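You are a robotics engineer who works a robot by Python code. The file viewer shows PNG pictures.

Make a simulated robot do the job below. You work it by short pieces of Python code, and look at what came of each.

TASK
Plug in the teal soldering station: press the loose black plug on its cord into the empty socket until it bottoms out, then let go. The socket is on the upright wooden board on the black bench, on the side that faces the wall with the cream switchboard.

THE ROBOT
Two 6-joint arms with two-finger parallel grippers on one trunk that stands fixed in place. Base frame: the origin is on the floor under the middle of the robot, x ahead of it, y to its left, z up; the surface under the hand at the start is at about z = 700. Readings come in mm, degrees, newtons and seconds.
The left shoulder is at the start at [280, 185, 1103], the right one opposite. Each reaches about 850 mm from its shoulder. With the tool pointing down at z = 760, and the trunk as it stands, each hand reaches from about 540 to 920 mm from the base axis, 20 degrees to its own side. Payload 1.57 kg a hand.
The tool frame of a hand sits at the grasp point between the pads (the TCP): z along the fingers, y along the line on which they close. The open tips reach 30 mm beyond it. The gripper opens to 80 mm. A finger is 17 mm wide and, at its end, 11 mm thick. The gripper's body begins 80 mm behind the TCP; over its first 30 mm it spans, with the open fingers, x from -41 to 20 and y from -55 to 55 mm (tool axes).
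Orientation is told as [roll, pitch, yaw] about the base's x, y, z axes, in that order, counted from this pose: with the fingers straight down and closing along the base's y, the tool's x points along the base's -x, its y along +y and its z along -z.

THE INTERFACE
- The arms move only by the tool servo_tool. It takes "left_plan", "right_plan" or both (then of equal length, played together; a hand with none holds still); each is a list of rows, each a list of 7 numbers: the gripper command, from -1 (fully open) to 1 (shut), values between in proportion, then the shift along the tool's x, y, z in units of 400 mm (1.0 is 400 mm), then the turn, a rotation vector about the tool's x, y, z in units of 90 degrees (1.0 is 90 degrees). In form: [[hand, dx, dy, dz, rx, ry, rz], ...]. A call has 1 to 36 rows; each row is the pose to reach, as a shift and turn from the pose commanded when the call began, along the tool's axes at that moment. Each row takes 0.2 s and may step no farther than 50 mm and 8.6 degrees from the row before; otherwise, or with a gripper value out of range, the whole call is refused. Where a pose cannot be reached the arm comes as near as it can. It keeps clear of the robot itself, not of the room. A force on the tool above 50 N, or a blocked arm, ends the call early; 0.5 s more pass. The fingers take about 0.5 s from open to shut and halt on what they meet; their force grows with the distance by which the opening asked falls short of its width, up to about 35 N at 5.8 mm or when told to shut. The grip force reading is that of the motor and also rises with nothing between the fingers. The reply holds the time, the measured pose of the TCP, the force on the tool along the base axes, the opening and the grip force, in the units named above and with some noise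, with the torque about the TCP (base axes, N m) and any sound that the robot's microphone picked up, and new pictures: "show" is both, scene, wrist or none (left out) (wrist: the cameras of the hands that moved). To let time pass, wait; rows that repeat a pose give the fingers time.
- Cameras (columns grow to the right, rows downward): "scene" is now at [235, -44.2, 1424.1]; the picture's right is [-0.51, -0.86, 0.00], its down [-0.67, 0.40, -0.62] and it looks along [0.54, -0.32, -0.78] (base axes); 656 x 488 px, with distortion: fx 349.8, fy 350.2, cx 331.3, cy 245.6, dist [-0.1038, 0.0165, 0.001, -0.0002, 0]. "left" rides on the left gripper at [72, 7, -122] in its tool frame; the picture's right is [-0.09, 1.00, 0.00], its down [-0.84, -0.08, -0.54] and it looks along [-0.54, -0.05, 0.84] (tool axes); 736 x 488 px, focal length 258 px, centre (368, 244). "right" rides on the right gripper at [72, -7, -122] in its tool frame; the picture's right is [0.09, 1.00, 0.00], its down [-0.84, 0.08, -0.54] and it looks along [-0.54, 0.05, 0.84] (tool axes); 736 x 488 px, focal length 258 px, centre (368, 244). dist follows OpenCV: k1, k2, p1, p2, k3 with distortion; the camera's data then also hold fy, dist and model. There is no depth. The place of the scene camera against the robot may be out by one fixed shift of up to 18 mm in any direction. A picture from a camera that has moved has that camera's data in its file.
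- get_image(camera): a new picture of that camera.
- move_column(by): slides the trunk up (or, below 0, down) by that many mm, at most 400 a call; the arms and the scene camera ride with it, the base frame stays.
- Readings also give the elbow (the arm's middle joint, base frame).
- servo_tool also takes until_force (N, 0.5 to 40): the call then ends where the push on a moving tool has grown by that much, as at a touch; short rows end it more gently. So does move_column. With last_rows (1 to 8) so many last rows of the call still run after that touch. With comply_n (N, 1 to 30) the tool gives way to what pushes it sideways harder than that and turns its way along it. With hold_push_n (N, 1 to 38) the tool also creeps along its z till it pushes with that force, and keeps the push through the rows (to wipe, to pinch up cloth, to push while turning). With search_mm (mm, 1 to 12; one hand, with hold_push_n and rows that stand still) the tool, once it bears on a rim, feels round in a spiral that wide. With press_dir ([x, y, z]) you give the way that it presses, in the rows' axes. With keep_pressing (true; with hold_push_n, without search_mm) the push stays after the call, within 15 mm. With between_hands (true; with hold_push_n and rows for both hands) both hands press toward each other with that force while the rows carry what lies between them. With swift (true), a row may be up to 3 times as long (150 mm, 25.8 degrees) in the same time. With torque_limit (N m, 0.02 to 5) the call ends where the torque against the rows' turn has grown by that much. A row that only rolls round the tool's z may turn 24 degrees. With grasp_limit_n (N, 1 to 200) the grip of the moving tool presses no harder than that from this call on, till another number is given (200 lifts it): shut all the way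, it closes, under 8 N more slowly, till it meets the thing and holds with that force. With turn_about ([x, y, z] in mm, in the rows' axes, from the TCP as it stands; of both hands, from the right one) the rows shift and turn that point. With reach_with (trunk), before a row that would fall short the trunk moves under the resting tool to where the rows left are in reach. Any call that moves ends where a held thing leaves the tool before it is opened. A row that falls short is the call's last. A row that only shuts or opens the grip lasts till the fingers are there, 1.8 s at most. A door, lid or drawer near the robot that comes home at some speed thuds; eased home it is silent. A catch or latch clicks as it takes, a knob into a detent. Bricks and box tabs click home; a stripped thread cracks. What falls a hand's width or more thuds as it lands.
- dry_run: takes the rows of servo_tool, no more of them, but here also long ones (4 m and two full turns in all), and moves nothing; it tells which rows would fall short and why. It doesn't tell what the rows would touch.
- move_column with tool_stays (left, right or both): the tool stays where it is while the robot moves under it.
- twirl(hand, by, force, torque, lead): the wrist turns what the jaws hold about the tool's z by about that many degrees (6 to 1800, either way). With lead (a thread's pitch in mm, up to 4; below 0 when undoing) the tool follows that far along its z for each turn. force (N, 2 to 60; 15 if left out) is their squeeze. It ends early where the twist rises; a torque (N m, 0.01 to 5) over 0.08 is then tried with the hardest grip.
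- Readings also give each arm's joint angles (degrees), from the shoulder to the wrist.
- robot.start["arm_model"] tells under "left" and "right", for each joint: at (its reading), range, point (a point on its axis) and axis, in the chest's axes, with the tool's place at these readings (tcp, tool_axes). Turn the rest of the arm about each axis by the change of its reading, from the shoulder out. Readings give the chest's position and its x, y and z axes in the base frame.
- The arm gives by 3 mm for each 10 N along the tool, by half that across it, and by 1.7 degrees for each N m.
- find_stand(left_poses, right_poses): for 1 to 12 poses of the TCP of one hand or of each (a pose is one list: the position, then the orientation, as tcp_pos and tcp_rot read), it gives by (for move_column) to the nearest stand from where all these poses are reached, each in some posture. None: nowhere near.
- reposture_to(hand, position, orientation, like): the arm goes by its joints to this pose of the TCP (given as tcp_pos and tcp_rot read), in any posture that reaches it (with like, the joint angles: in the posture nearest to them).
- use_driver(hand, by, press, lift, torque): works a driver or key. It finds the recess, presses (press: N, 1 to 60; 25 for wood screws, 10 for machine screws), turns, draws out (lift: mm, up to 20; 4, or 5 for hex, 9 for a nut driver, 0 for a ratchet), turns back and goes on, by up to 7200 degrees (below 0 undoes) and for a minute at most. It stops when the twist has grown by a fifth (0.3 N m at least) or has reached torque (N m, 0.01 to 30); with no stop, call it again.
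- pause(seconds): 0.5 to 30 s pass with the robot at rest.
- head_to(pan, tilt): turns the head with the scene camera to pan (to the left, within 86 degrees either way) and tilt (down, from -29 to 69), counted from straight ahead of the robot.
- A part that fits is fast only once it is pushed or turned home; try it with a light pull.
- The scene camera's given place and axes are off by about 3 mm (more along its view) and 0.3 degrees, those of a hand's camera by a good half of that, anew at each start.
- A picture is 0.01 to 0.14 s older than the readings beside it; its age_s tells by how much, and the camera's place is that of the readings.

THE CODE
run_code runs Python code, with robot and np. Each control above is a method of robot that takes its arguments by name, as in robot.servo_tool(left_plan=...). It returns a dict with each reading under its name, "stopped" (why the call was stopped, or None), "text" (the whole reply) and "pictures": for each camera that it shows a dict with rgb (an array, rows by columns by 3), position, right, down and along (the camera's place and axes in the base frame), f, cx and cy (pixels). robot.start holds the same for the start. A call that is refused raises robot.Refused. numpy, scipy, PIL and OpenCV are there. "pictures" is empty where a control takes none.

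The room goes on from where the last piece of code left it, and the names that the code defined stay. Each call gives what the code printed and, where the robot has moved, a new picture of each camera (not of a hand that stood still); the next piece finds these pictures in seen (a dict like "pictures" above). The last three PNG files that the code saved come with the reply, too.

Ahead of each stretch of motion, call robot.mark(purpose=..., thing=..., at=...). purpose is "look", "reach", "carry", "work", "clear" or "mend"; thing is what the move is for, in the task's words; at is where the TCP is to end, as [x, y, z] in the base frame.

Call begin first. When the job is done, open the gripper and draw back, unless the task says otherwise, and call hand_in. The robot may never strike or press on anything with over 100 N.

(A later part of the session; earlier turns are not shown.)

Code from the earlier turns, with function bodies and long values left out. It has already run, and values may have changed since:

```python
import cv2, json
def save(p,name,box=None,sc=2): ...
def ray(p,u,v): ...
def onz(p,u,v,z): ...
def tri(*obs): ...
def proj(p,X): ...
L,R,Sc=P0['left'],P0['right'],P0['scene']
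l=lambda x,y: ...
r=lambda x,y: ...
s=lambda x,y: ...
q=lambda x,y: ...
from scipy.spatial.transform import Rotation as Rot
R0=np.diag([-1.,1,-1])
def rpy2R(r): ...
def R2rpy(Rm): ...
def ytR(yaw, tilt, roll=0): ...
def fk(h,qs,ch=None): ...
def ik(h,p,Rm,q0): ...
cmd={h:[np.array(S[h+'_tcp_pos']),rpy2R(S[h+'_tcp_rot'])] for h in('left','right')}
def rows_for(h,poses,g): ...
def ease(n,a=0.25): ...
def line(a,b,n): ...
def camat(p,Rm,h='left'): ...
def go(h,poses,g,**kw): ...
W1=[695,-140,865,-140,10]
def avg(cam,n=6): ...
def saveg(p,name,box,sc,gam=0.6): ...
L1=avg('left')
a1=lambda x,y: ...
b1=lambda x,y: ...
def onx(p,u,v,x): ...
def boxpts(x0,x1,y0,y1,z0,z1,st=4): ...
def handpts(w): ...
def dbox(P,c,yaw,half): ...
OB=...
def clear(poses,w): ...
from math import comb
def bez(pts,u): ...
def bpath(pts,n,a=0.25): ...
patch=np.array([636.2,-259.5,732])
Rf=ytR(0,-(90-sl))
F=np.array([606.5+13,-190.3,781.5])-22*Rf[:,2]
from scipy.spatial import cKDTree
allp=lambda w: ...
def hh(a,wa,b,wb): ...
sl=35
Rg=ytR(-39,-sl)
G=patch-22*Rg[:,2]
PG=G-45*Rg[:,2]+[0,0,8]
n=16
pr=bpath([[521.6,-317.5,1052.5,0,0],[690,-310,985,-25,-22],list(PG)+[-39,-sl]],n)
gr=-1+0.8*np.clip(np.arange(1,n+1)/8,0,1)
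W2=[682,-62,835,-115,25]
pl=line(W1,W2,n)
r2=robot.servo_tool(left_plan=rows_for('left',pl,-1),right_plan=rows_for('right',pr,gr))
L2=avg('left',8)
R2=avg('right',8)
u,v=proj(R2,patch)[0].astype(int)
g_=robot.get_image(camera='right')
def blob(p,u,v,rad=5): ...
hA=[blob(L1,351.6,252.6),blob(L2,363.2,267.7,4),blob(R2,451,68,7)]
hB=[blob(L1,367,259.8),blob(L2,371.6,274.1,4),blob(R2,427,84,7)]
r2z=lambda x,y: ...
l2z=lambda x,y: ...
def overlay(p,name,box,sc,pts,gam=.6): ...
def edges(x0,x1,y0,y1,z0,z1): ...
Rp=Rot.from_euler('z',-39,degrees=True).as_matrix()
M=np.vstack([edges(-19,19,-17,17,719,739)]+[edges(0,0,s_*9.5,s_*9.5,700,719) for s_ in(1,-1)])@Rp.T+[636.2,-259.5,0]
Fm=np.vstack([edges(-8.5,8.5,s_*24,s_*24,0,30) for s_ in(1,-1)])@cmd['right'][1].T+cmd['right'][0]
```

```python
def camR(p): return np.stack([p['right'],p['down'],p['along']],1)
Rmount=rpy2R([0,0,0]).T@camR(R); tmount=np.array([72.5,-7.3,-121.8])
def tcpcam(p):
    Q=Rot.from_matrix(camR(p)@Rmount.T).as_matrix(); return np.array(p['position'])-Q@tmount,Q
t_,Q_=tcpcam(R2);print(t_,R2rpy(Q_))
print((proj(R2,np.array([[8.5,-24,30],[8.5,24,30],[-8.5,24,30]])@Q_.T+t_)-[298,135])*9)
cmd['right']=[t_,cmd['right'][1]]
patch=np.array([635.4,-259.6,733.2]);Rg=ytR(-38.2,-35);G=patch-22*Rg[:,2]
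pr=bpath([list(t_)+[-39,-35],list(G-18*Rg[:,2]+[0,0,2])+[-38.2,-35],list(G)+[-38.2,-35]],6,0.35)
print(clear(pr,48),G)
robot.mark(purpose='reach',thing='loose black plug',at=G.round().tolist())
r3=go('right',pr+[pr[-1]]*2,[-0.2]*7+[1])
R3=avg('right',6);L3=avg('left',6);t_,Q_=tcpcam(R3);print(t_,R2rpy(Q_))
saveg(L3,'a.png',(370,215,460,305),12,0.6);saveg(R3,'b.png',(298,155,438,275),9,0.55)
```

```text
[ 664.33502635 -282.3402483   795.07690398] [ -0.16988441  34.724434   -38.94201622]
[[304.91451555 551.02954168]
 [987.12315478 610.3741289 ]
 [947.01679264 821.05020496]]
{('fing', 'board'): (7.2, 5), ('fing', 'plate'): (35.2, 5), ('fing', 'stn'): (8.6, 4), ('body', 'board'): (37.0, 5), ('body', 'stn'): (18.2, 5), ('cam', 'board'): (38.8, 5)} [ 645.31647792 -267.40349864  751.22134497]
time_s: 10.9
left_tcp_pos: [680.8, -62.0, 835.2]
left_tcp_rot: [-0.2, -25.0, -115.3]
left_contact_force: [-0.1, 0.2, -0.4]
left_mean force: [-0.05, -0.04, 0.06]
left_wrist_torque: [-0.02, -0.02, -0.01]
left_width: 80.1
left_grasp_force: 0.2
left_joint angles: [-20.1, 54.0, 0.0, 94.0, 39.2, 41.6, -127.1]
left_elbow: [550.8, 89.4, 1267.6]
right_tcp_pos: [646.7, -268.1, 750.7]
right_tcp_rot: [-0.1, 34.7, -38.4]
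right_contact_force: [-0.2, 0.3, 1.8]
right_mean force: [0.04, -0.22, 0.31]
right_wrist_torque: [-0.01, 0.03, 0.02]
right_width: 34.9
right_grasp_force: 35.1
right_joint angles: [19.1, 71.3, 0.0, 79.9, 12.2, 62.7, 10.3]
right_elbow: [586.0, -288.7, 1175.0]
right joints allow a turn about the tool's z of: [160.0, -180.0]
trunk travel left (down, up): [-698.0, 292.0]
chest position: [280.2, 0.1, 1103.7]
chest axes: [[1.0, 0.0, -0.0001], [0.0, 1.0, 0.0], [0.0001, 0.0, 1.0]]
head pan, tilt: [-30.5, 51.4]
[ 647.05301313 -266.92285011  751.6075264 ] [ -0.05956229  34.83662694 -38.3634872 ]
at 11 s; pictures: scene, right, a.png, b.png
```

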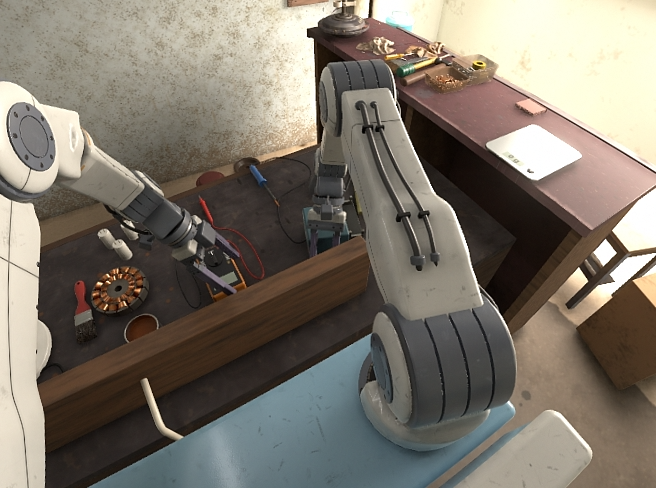

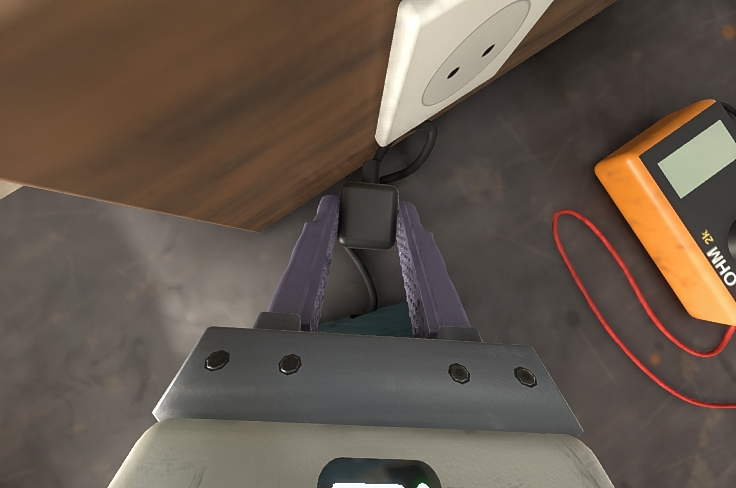

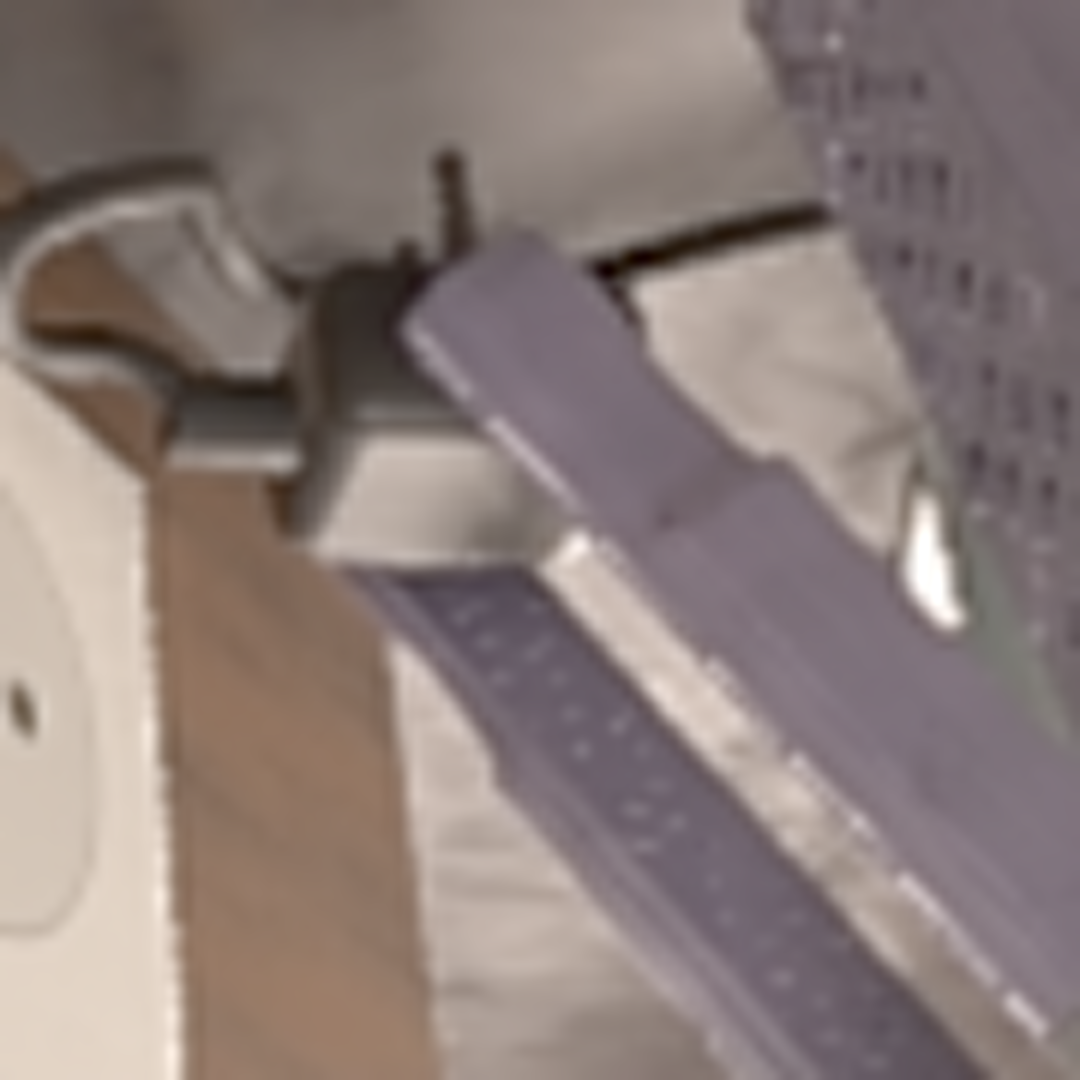

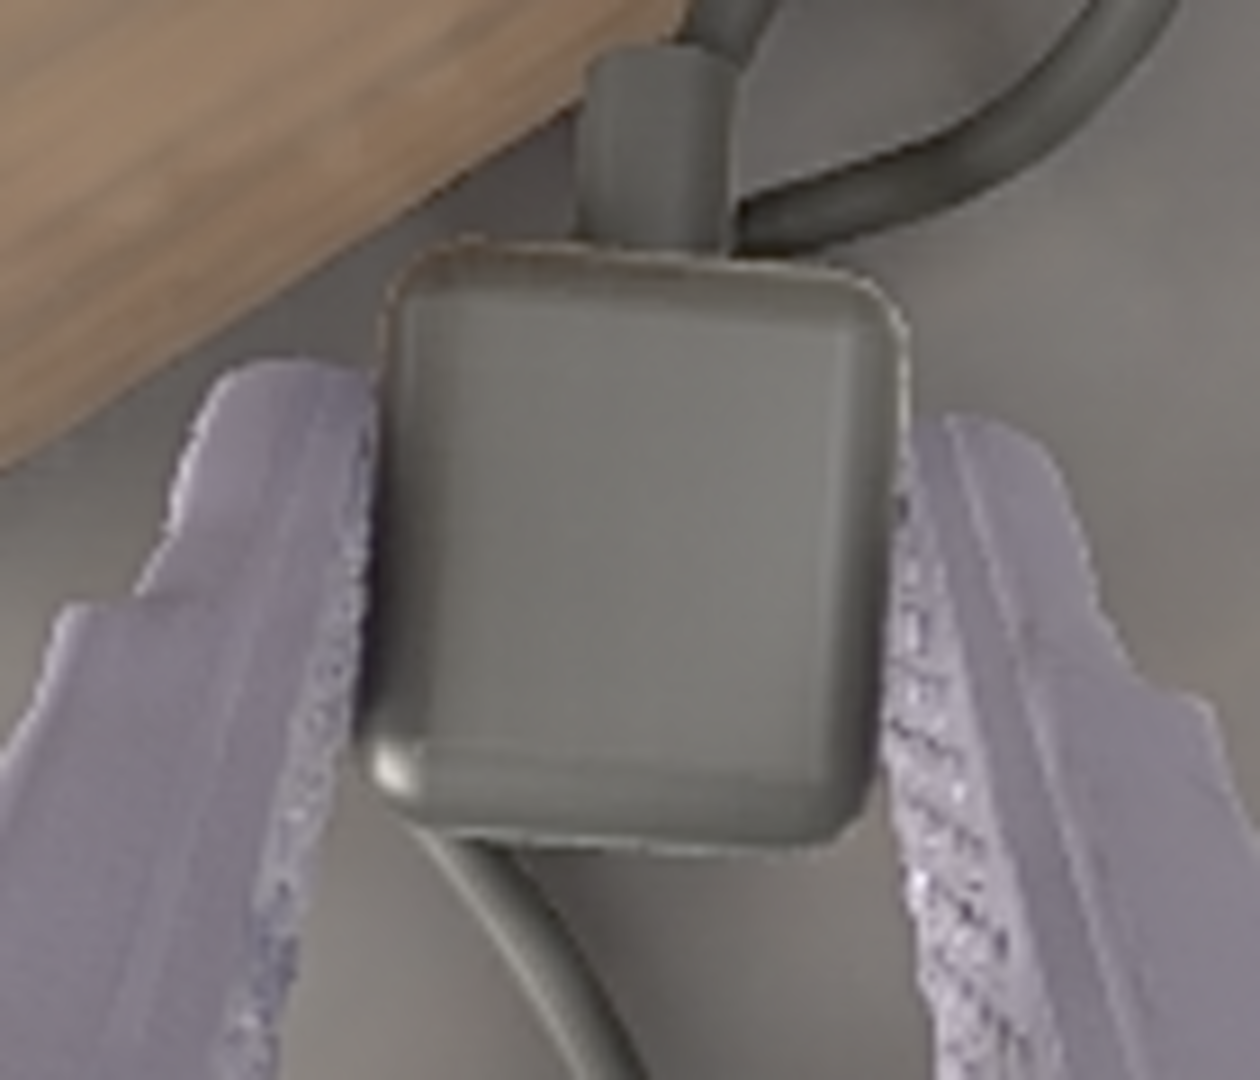

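```python
tg=np.array([646.8,-267.5,751.2]); cmd['right']=[tg,Rg]
Qg=ytR(-38.35,-34.8)
tipT=Qg.T@(np.array([635.6,-259.2,699])-tg); tipT[1]=0; axT=Qg.T@np.array([0,0,-1.]); print(tipT,axT)
H=np.array([607.7,-189.7,783.5])
Rf=ytR(0,-55.3); PF=H+[8,0,0]-Rf@tipT; print(PF)
pr=bpath([list(tg)+[-38.2,-35],list(tg+[0,0,42])+[-38.2,-35],list(PF+[4,-22,3])+[0,-55.3],list(PF)+[0,-55.3]],12,0.3)
print(clear(pr,35))
plugT=((np.vstack([boxpts(-20,20,-18,18,718,742),boxpts(-36,-20,-5,5,725,735),boxpts(-2,2,-12,12,699,718)])@Rp.T+[635.6,-259.2,0])-tg)@Qg
print([round(min(dbox(plugT@Q.T+p,*b) for b in OB.values()),1) for p,Q in pr])
print([hh(cmd['left'],80,b,35) for b in pr])
robot.mark(purpose='carry',thing='loose black plug',at=PF.round().tolist())
r4=go('right',pr,1)
R4=avg('right',8);L4=avg('left',8);t_,Q_=tcpcam(R4);print(t_,R2rpy(Q_))
saveg(L4,'a.png',(335,220,445,320),11,0.7);saveg(R4,'b.png',(298,155,438,295),8,0.7)
```

```text
[-18.34994424   0.          50.81590215] [-0.57071357  0.          0.82114921]
[ 647.03174363 -189.7         827.51474986]
{('fing', 'board'): (12.7, 0), ('fing', 'plate'): (10.5, 7), ('fing', 'stn'): (9.9, 0), ('body', 'board'): (38.5, 0), ('body', 'stn'): (20.3, 0)}
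[np.float64(4.5), np.float64(3.3), np.float64(1.9), np.float64(-1.9), np.float64(-4.6), np.float64(-4.9), np.float64(-4.6), np.float64(-4.9), np.float64(-5.2), np.float64(-5.8), np.float64(-6.3), np.float64(-6.5)]
[np.float64(143.0), np.float64(143.0), np.float64(141.0), np.float64(136.0), np.float64(127.0), np.float64(113.0), np.float64(94.0), np.float64(74.0), np.float64(57.0), np.float64(47.0), np.float64(43.0), np.float64(42.0)]
time_s: 13.6
left_tcp_pos: [681.7, -62.9, 834.0]
left_tcp_rot: [-0.2, -25.0, -115.3]
left_contact_force: [0.0, 0.4, 0.1]
left_wrist_torque: [-0.01, 0.04, 0.01]
left_width: 80.1
left_grasp_force: 0.1
left_joint angles: [-20.0, 54.1, 0.0, 93.9, 39.2, 41.7, -127.2]
left_elbow: [550.4, 85.6, 1268.2]
right_tcp_pos: [649.3, -191.6, 831.3]
right_tcp_rot: [-0.9, 54.6, -0.7]
right_contact_force: [4.5, -3.4, -0.8]
right_wrist_torque: [-0.27, -0.36, 0.07]
right_width: 35.2
right_grasp_force: 34.7
right_joint angles: [0.5, 75.7, 0.0, 61.0, -0.7, 98.0, 0.1]
right_elbow: [608.4, -188.8, 1147.9]
right joints allow a turn about the tool's z of: [170.0, -170.0]
trunk travel left (down, up): [-698.0, 292.0]
chest position: [280.4, 0.0, 1103.6]
chest axes: [[1.0, 0.0, -0.0003], [0.0, 1.0, 0.0001], [0.0003, -0.0001, 1.0]]
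head pan, tilt: [-30.5, 51.4]
[ 649.26948347 -189.97876133  831.45029422] [-0.92948226 54.66266355 -0.79558083]
at 14 s; pictures: scene, right, a.png, b.png
```

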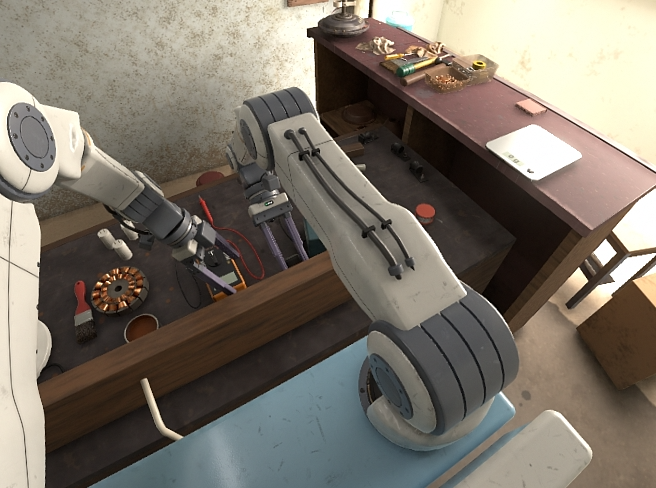

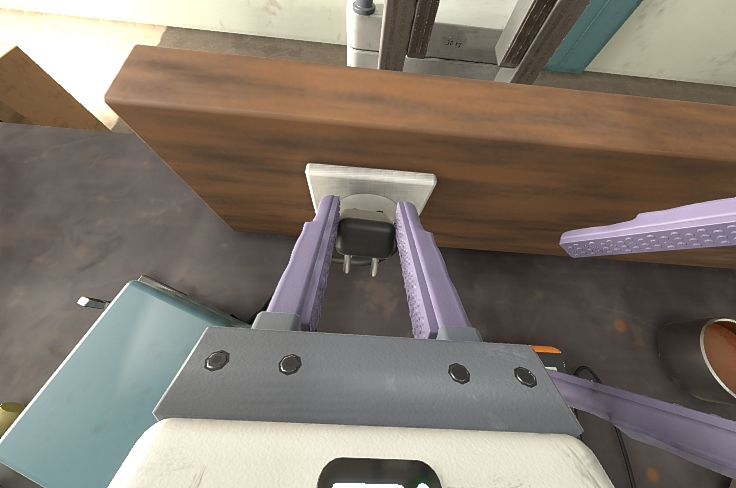

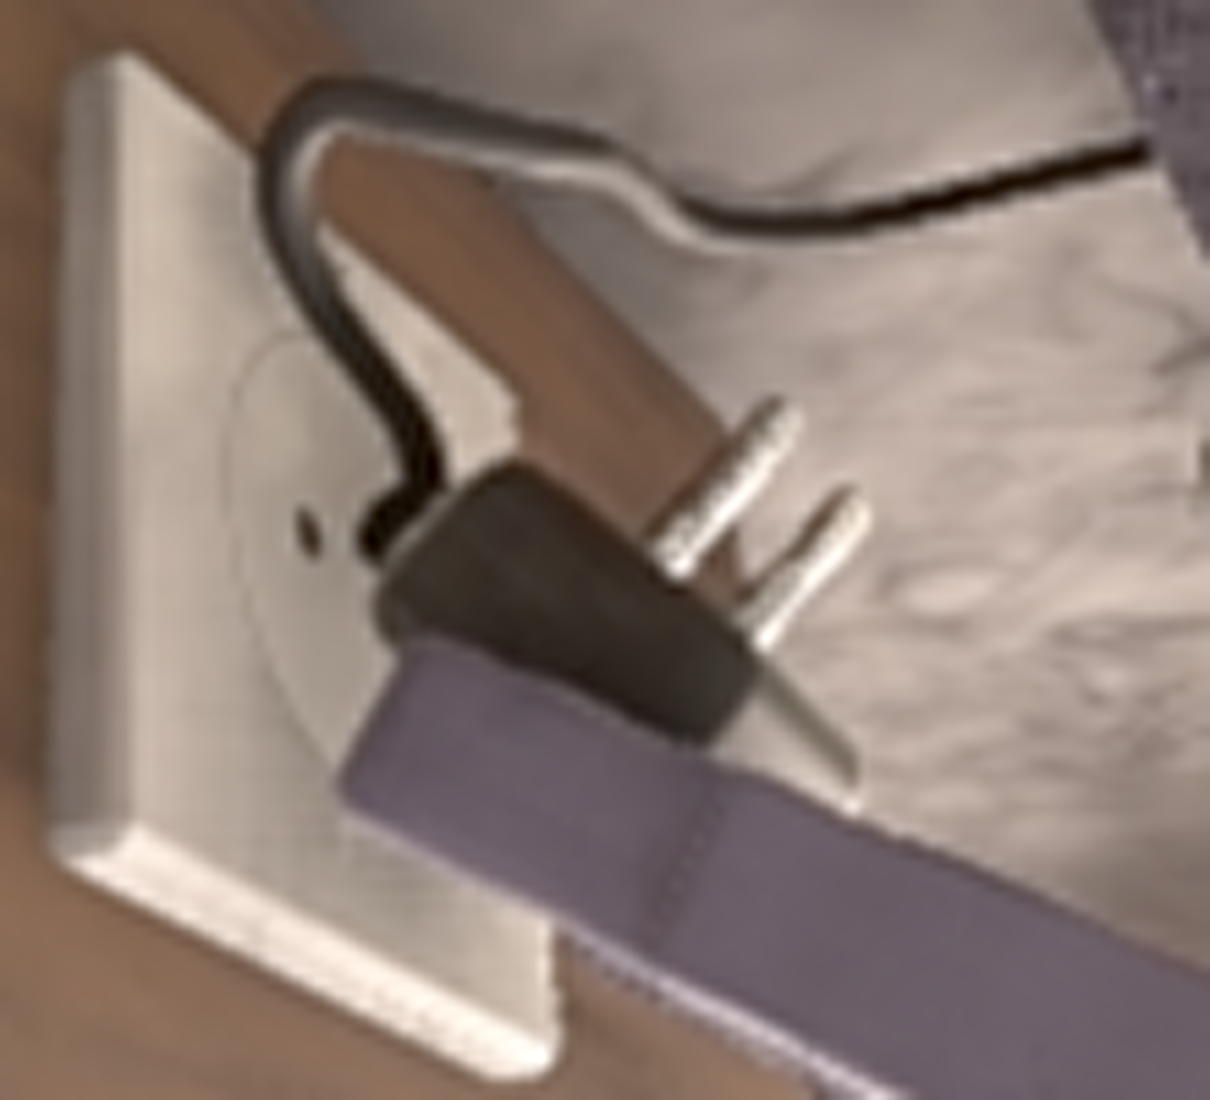

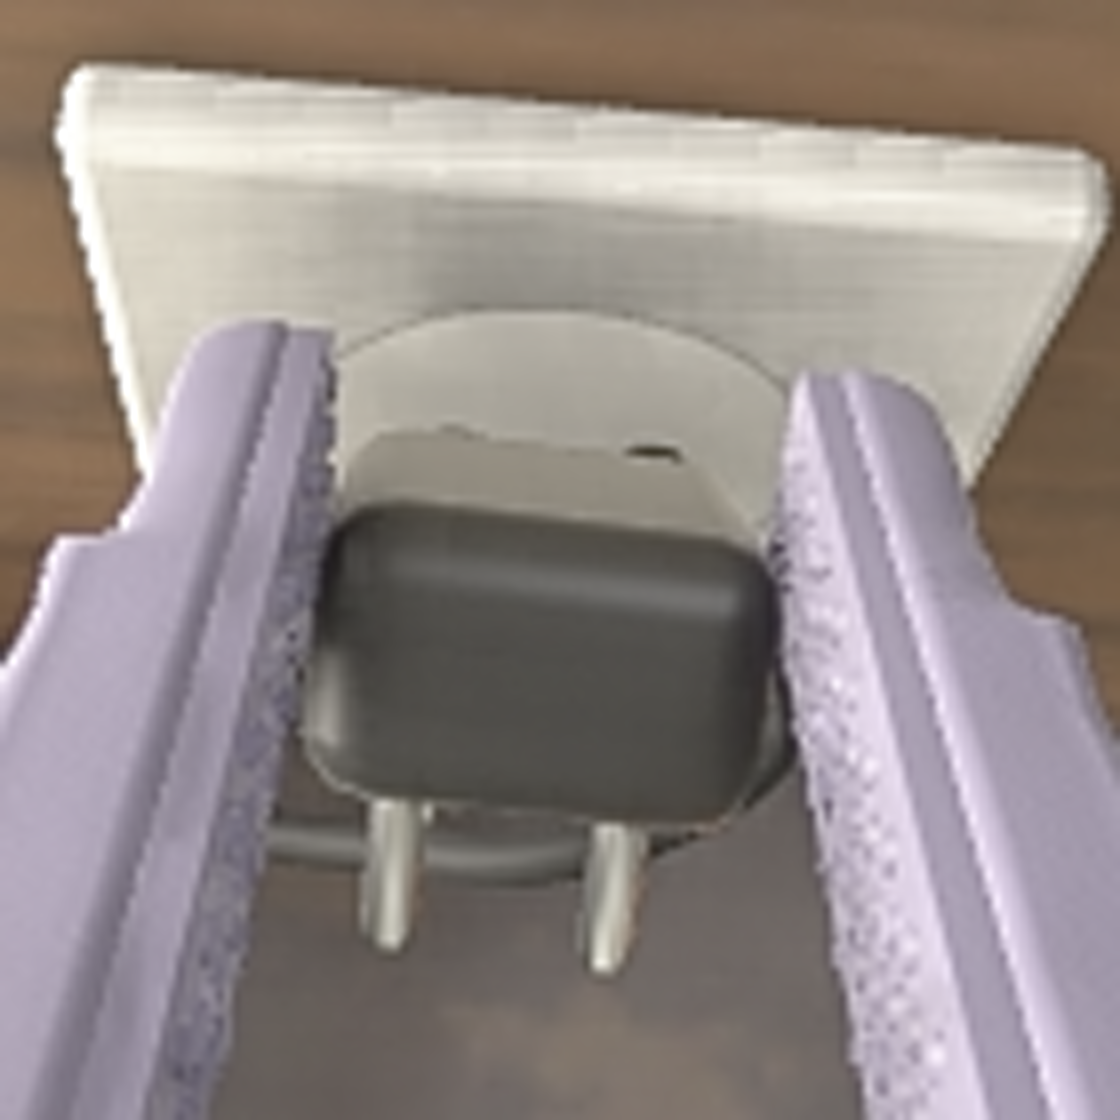

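```python
l4z=lambda x,y:(L4,335+x/11,220+y/11); r4z=lambda x,y:(R4,298+x/8,155+y/8)
tA,e=tri(l4z(788,402),r4z(603,970));tB,e2=tri(l4z(860,490),r4z(388,946));print(tA,e,tB,e2)
def ony(p,u,v,y):
    o,d=ray(p,u,v); return o+d*(y-o[1])/d[1]
bA=ony(*l4z(668,568),tA[1]);bB=ony(*l4z(757,640),tB[1]);print(bA,bB,tA-bA,tB-bB)
t4,Q4=tcpcam(R4)
T=lambda X:(Q4.T@(np.array(X)-t4)).round(1)
print('tool',T(tA),T(tB),T(bA),T(bB))
print('side face',[T(ony(*l4z(*c),-190+15)).tolist() for c in[(520,457),(755,655),(705,740),(375,600)]])
print('hole',proj(L4,[[607.7,-180.1,783.5]]),blob(L4,363,268.5,3)[1:])
def plugmodel():
    # plug frame: x=-c (away from cord), y=b, z=-a ; origin at centre of pin face
    return np.vstack([edges(-20,20,-18,18,0,23)]+[edges(0,0,s_*9.5,s_*9.5,-19,0) for s_ in(1,-1)]+[edges(-36,-20,0,0,12,12)])
def plugT_(ang,tip):
    # ang: pin direction in the tool x-z plane, from +z toward -x
    a=np.array([-np.sin(np.radians(ang)),0,np.cos(np.radians(ang))]);y=np.array([0,1.,0]);z=-a;x=np.cross(y,z)
    return np.stack([x,y,z],1),np.array(tip)-19*a
d=T(tA)-T(bA)+T(tB)-T(bB);ang=np.degrees(np.arctan2(-d[0],d[2]));tip=(T(tA)+T(tB))/2;print(ang,tip)
A_,o_=plugT_(ang,tip)
Mw=np.vstack([plugmodel()@A_.T+o_]+[edges(-8.5,8.5,s_*18,s_*18,-10,30) for s_ in(1,-1)])@Q4.T+t4
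overlay(L4,'a.png',(335,220,445,320),11,Mw,.6);overlay(R4,'b.png',(318,185,418,285),11,Mw,.7)
save(L4,'c.png',None,2)
```

```text
[ 658.9 -182.9  782.9] [0.2, 0.2] [ 658.4 -202.   783.8] [0.1, 0.1]
[ 644.91862818 -182.9         796.44113271] [ 645.67280466 -202.          796.7441959 ] [ 13.98137182   0.         -13.54113271] [ 1.27271953e+01  2.84217094e-14 -1.29441959e+01]
tool [-45.1   7.5  20.2] [-44.2 -11.6  20.2] [-26.    7.4  23.8] [-26.3 -11.7  23.1]
side face [[-29.1, 15.4, 39.1], [-20.1, 15.2, 6.7], [-11.6, 15.1, 7.4], [-11.0, 15.3, 46.4]]
hole [[363.04993645 268.60237521]] (np.float64(363.1444130334771), np.float64(268.5802457611863))
99.9638041899072 [-44.65  -2.05  20.2 ]
at 14 s; pictures: a.png, b.png, c.png
```

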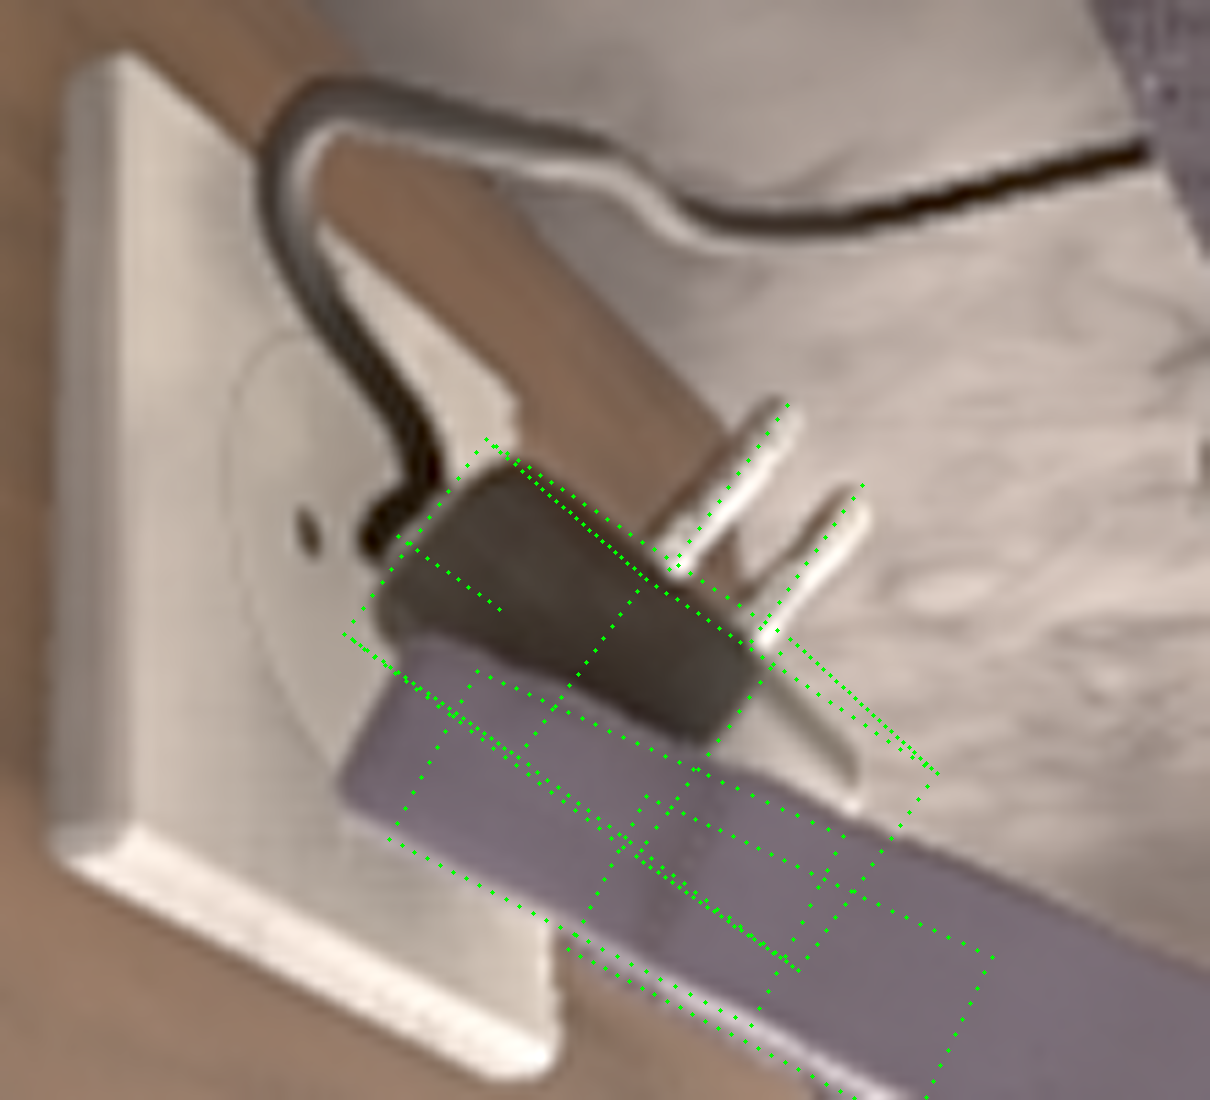

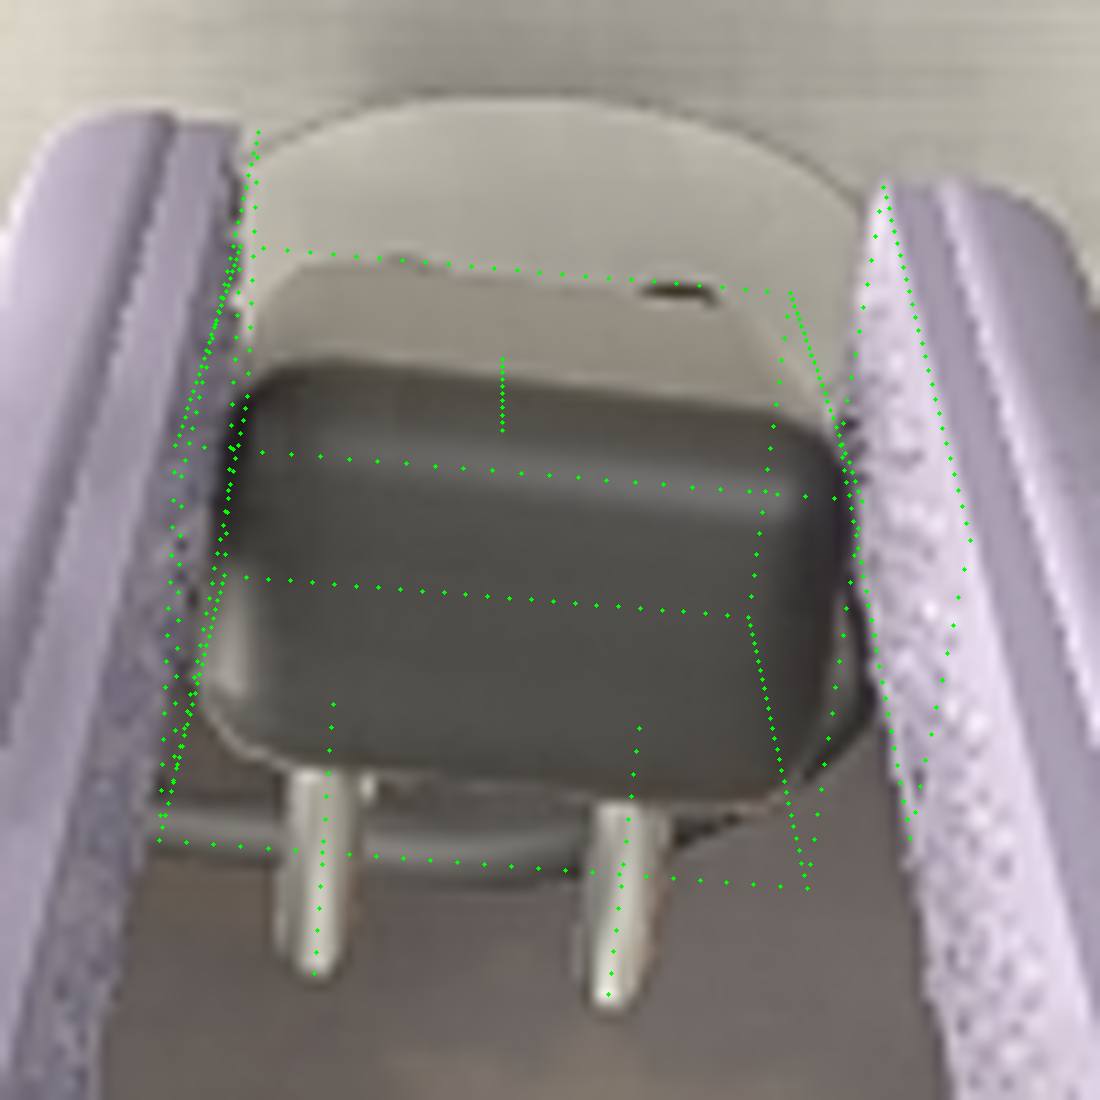

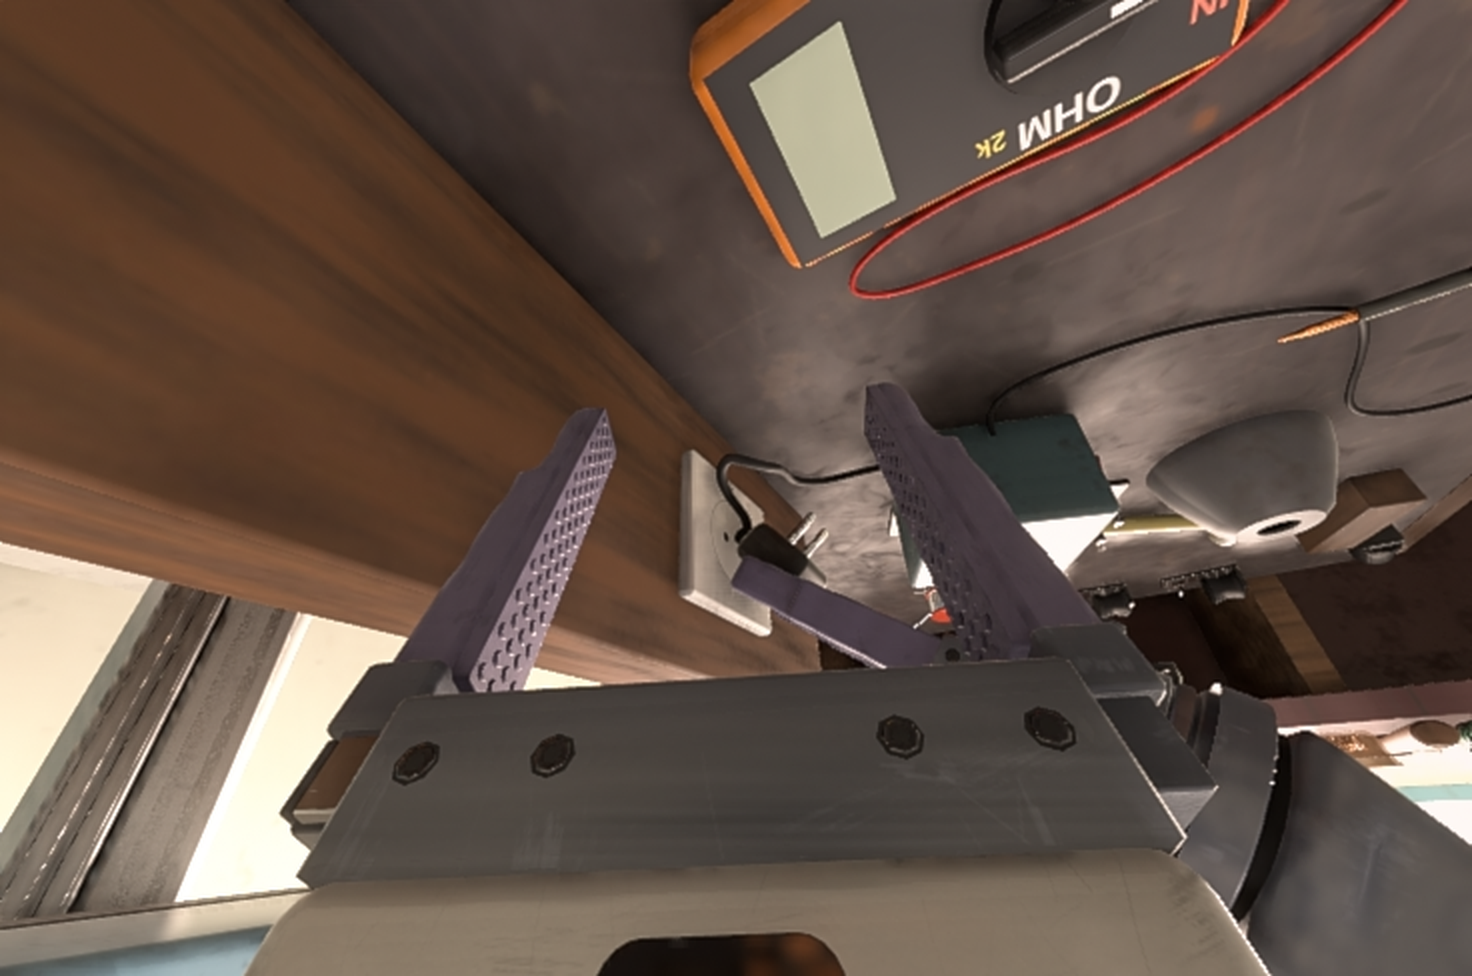

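```python
def prR(pitch,spin,lean=0):
    return (Rot.from_euler('x',lean,degrees=True)*Rot.from_euler('y',pitch,degrees=True)*Rot.from_euler('z',spin,degrees=True)).as_matrix()@R0
tip0=np.array([tip[0],0,tip[2]])
for angle,tp in((100,tip0),(95,np.array([-31,0,19.])),(90,np.array([-31,0,20.]))):
  for lean in (0,1.5,-1.5):
    Q=prR(90-angle,-180,lean)
    o=[]
    for dx in (8,0,-19):
        p=H+[dx,0,0]-Q@tp; qq,e=ik('right',p,Q,[0.7,45,0,125,0,5 if angle<95 else -5,175]); o.append(qq[[0,3,4,5,6]].tolist())
    print(angle,lean,o,clear([(p,Q)],35))
    ps=[(np.array([672,-195,828]),prR(40,-10))]+[(np.array([668,-195,820]),prR(20,-90))]+[(np.array([664,-195,815]),prR(95-angle,-160))]+[(H+[dx,0,0]-Q@tp,Q) for dx in(8,0,-10,-19,-24)]
    print('   ',robot.dry_run(right_plan=rows_for('right',ps,1))['text'])
```

```text
100 0 [[0.8, 126.4, -12.3, -0.7, 191.5], [0.8, 128.1, -4.2, -2.0, 183.4], [0.9, 132.2, -1.7, -5.1, 180.8]] {('fing', 'board'): (12.8, 0), ('fing', 'plate'): (9.6, 0), ('body', 'board'): (22.8, 0)}
    every row is in reach
100 1.5 [[1.9, 126.4, -72.1, -1.9, 250.4], [2.0, 128.1, -43.8, -2.6, 222.1], [2.1, 132.1, -20.0, -5.4, 198.1]] {('fing', 'board'): (12.6, 0), ('fing', 'plate'): (9.5, 0), ('body', 'board'): (21.3, 0)}
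    right hand would fall short: row 5, 6, 7, 8 (row 5: the arm can't take that pose from this posture; short by 7.0 mm and 2.0 degrees; another posture of the arm reaches the last pose; with reach_with the robot looks for a place from which the rows are in reach)
100 -1.5 [[-0.3, 126.4, 66.6, -1.7, 113.4], [-0.3, 128.2, 37.7, -2.5, 142.3], [-0.3, 132.2, 16.6, -5.4, 163.5]] {('fing', 'board'): (12.6, 0), ('fing', 'plate'): (9.5, 0), ('body', 'board'): (21.3, 0)}
    right hand would fall short: row 4, 5, 6, 7, 8 (row 4: the arm would meet the other arm; short by 3.0 mm and 108.0 degrees; another posture of the arm reaches the last pose; with reach_with the robot looks for a place from which the rows are in reach)
95 0 [[0.8, 124.5, 0.8, 5.2, 178.5], [0.8, 126.2, 1.0, 3.9, 178.2], [0.9, 130.3, 5.7, 0.8, 173.5]] {('fing', 'board'): (5.6, 0), ('fing', 'plate'): (-0.4, 0), ('body', 'board'): (21.3, 0)}
    every row is in reach
95 1.5 [[1.9, 124.4, 17.4, 5.6, 161.0], [1.9, 126.2, 22.6, 4.3, 155.7], [2.0, 130.2, 63.6, 1.9, 114.5]] {('fing', 'board'): (5.6, 0), ('fing', 'plate'): (-0.7, 0), ('body', 'board'): (19.8, 0)}
    every row is in reach
95 -1.5 [[-0.3, 124.5, -16.2, 5.4, 196.3], [-0.3, 126.2, -21.2, 4.2, 201.3], [-0.3, 130.3, -63.9, 1.7, 244.0]] {('fing', 'board'): (5.6, 0), ('fing', 'plate'): (-0.7, 0), ('body', 'board'): (19.8, 0)}
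    right hand would fall short: row 4, 5, 6, 7, 8 (row 4: the arm would meet the other arm; short by 6.0 mm and 95.0 degrees; another posture of the arm reaches the last pose; with reach_with the robot looks for a place from which the rows are in reach)
90 0 [[0.8, 119.7, 0.0, 13.6, 179.3], [0.8, 121.5, 0.0, 12.3, 179.2], [0.8, 125.7, 0.0, 9.2, 179.2]] {('fing', 'board'): (12.2, 0), ('fing', 'plate'): (2.7, 0), ('body', 'board'): (23.5, 0)}
    every row is in reach
90 1.5 [[1.8, 119.6, 6.3, 13.8, 172.1], [1.8, 121.4, 7.0, 12.5, 171.4], [1.9, 125.6, 9.2, 9.4, 169.0]] {('fing', 'board'): (12.2, 0), ('fing', 'plate'): (2.7, 0), ('body', 'board'): (22.0, 0)}
    every row is in reach
90 -1.5 [[-0.2, 119.7, -6.3, 13.7, 186.4], [-0.3, 121.5, -7.0, 12.4, 187.1], [-0.3, 125.7, -9.3, 9.3, 189.5]] {('fing', 'board'): (12.2, 0), ('fing', 'plate'): (2.7, 0), ('body', 'board'): (22.0, 0)}
    every row is in reach
at 14 s; pictures: scene
```

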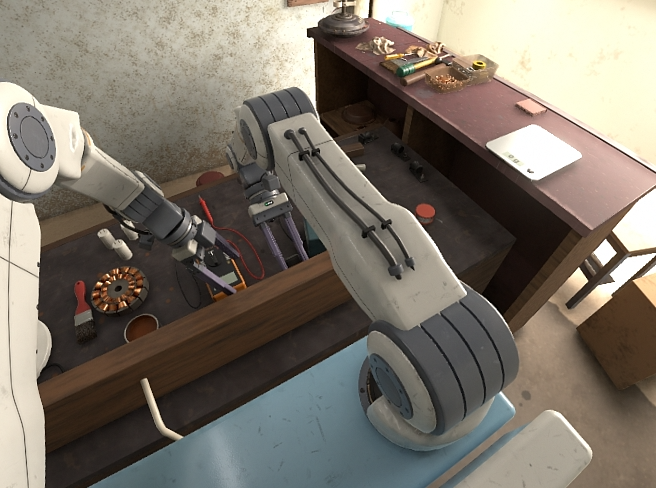

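```python
def rbox(hx,hy,hz,r_,c):
    P=boxpts(-hx,hx,-hy,hy,-hz,hz,2.5);I=np.clip(P,-np.array([hx,hy,hz])+r_,np.array([hx,hy,hz])-r_);D=P-I;n_=np.linalg.norm(D,axis=1);m=n_>=r_-1e-6
    return I[m]+D[m]/n_[m,None]*r_+c
plugS=np.vstack([rbox(20,18,11.5,4,[0,0,11.5]),[[x,5*np.cos(a),12+5*np.sin(a)] for x in(-36,-30,-24) for a in np.arange(0,6.28,.4)],[[2*np.cos(a),s_*9.5+2*np.sin(a),z] for s_ in(1,-1) for z in(-18,-10) for a in np.arange(0,6.28,.8)]])
A_,o_=plugT_(ang,tip0);PT=plugS@A_.T+o_
def pclear(poses,PT): return [round(float(min(dbox(PT@Q.T+p,*b) for b in OB.values())),1) for p,Q in poses]
print('red loop',onz(L1,375,108,702),'meter',onz(L1,320,97,720))
for x,y,yw,tl in[(662,-180,-18,-55),(662,-180,-18,-58),(660,-178,-18,-60),(662,-175,-20,-57)]:
    Q=ytR(yw,tl);z=699-(PT@Q.T)[:,2].min();p=np.array([x,y,z]);qq,e=ik('right',p,Q,[5,80,0,50,0,100,0])
    print(p.round(1),yw,tl,qq,e,clear([(p,Q)],48),pclear([(p,Q)],PT),'tip',(Q@tip0+p).round(1),hh(cmd['left'],80,(p,Q),48))
print(pclear([(t4,Q4)],PT))
```

```text
red loop [ 715.84193503 -135.00468595  702.        ] meter [699.48631098 -87.13851254 720.        ]
[ 662.  -180.   754.2] -18 -55 [ 5.3 90.8  0.  44.1 10.5 99.3  9.1] 0.0 {('fing', 'board'): (25.7, 0), ('fing', 'plate'): (16.2, 0), ('fing', 'stn'): (26.8, 0), ('body', 'stn'): (10.5, 0)} [24.4] tip [ 670.6 -182.8  706. ] 44.0
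[ 662.  -180.   752.3] -18 -58 [  5.5  95.4   0.   36.   11.  105.7   9.7] 0.0 {('fing', 'board'): (25.2, 0), ('fing', 'plate'): (15.7, 0), ('fing', 'stn'): (25.7, 0), ('body', 'stn'): (10.3, 0)} [22.0] tip [ 668.2 -182.   703.7] 46.0
[ 660.  -178.   750.9] -18 -60 [  5.4  98.3   0.   31.1  11.6 109.6  10.3] 0.0 {('fing', 'board'): (22.9, 0), ('fing', 'plate'): (13.4, 0), ('fing', 'stn'): (26.8, 0), ('body', 'stn'): (11.4, 0)} [18.5] tip [ 664.6 -179.5  702.2] 44.0
[ 662.  -175.   752.9] -20 -57 [  5.6  93.1   0.   40.5  12.3 102.3  10.6] 0.0 {('fing', 'board'): (24.5, 0), ('fing', 'plate'): (15.0, 0), ('fing', 'stn'): (28.9, 0), ('body', 'stn'): (12.1, 0)} [23.2] tip [ 668.9 -177.5  704.5] 43.0
[0.7]
at 14 s; pictures: none, as the robot has not moved
```

```python
cmd['right']=[np.array([648,-190,829.]),Rf]
SD=np.array([658,-178,765.])
pr=bpath([[648,-190,829,0,-55.3],[668,-186,825,-6,-56],list(SD)+[-18,-59]],8,0.35)
c1=clear(pr,35);c2=pclear(pr,PT);print(c1,c2)
assert min(v[0] for v in c1.values())>5 and min(c2[1:])>2
robot.mark(purpose='mend',thing='loose black plug',at=[658,-178,751])
r5=go('right',pr,1)
R5=avg('right',6);L5=avg('left',6);t_,Q_=tcpcam(R5);print(t_,R2rpy(Q_))
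overlay(L5,'a.png',(335,170,465,290),9,(plugmodel()@A_.T+o_)[::2]@Q_.T+t_,.6);saveg(R5,'b.png',(298,155,438,295),8,0.6)
```

```text
{('fing', 'board'): (22.1, 0), ('fing', 'plate'): (12.6, 0), ('fing', 'stn'): (36.1, 7), ('body', 'stn'): (11.1, 7)} [0.2, 3.7, 7.9, 10.7, 11.2, 11.4, 13.8, 13.8]
time_s: 15.7
left_tcp_pos: [681.6, -62.9, 834.1]
left_tcp_rot: [-0.2, -24.8, -115.1]
left_contact_force: [-0.7, 0.9, 0.9]
left_wrist_torque: [0.04, -0.02, 0.02]
left_width: 80.1
left_grasp_force: 0.2
left_joint angles: [-20.0, 54.1, 0.0, 93.9, 39.2, 41.7, -127.2]
left_elbow: [550.4, 85.6, 1268.2]
right_tcp_pos: [656.5, -178.6, 770.1]
right_tcp_rot: [-0.6, 59.1, -18.1]
right_contact_force: [1.8, -4.6, -0.1]
right_wrist_torque: [-0.16, -0.01, 0.08]
right_width: 35.2
right_grasp_force: 35.2
right_joint angles: [5.2, 91.4, 0.0, 41.9, 10.7, 104.9, 9.4]
right_elbow: [605.3, -211.2, 1062.1]
right joints allow a turn about the tool's z of: [160.0, -180.0]
trunk travel left (down, up): [-698.0, 292.0]
chest position: [280.2, 0.0, 1103.7]
chest axes: [[1.0, -0.0001, -0.0001], [0.0001, 1.0, 0.0001], [0.0001, -0.0001, 1.0]]
head pan, tilt: [-30.5, 51.4]
[ 658.01248309 -178.57860344  769.3327503 ] [ -0.60913369  59.03876518 -17.94666433]
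at 16 s; pictures: scene, right, a.png, b.png
```

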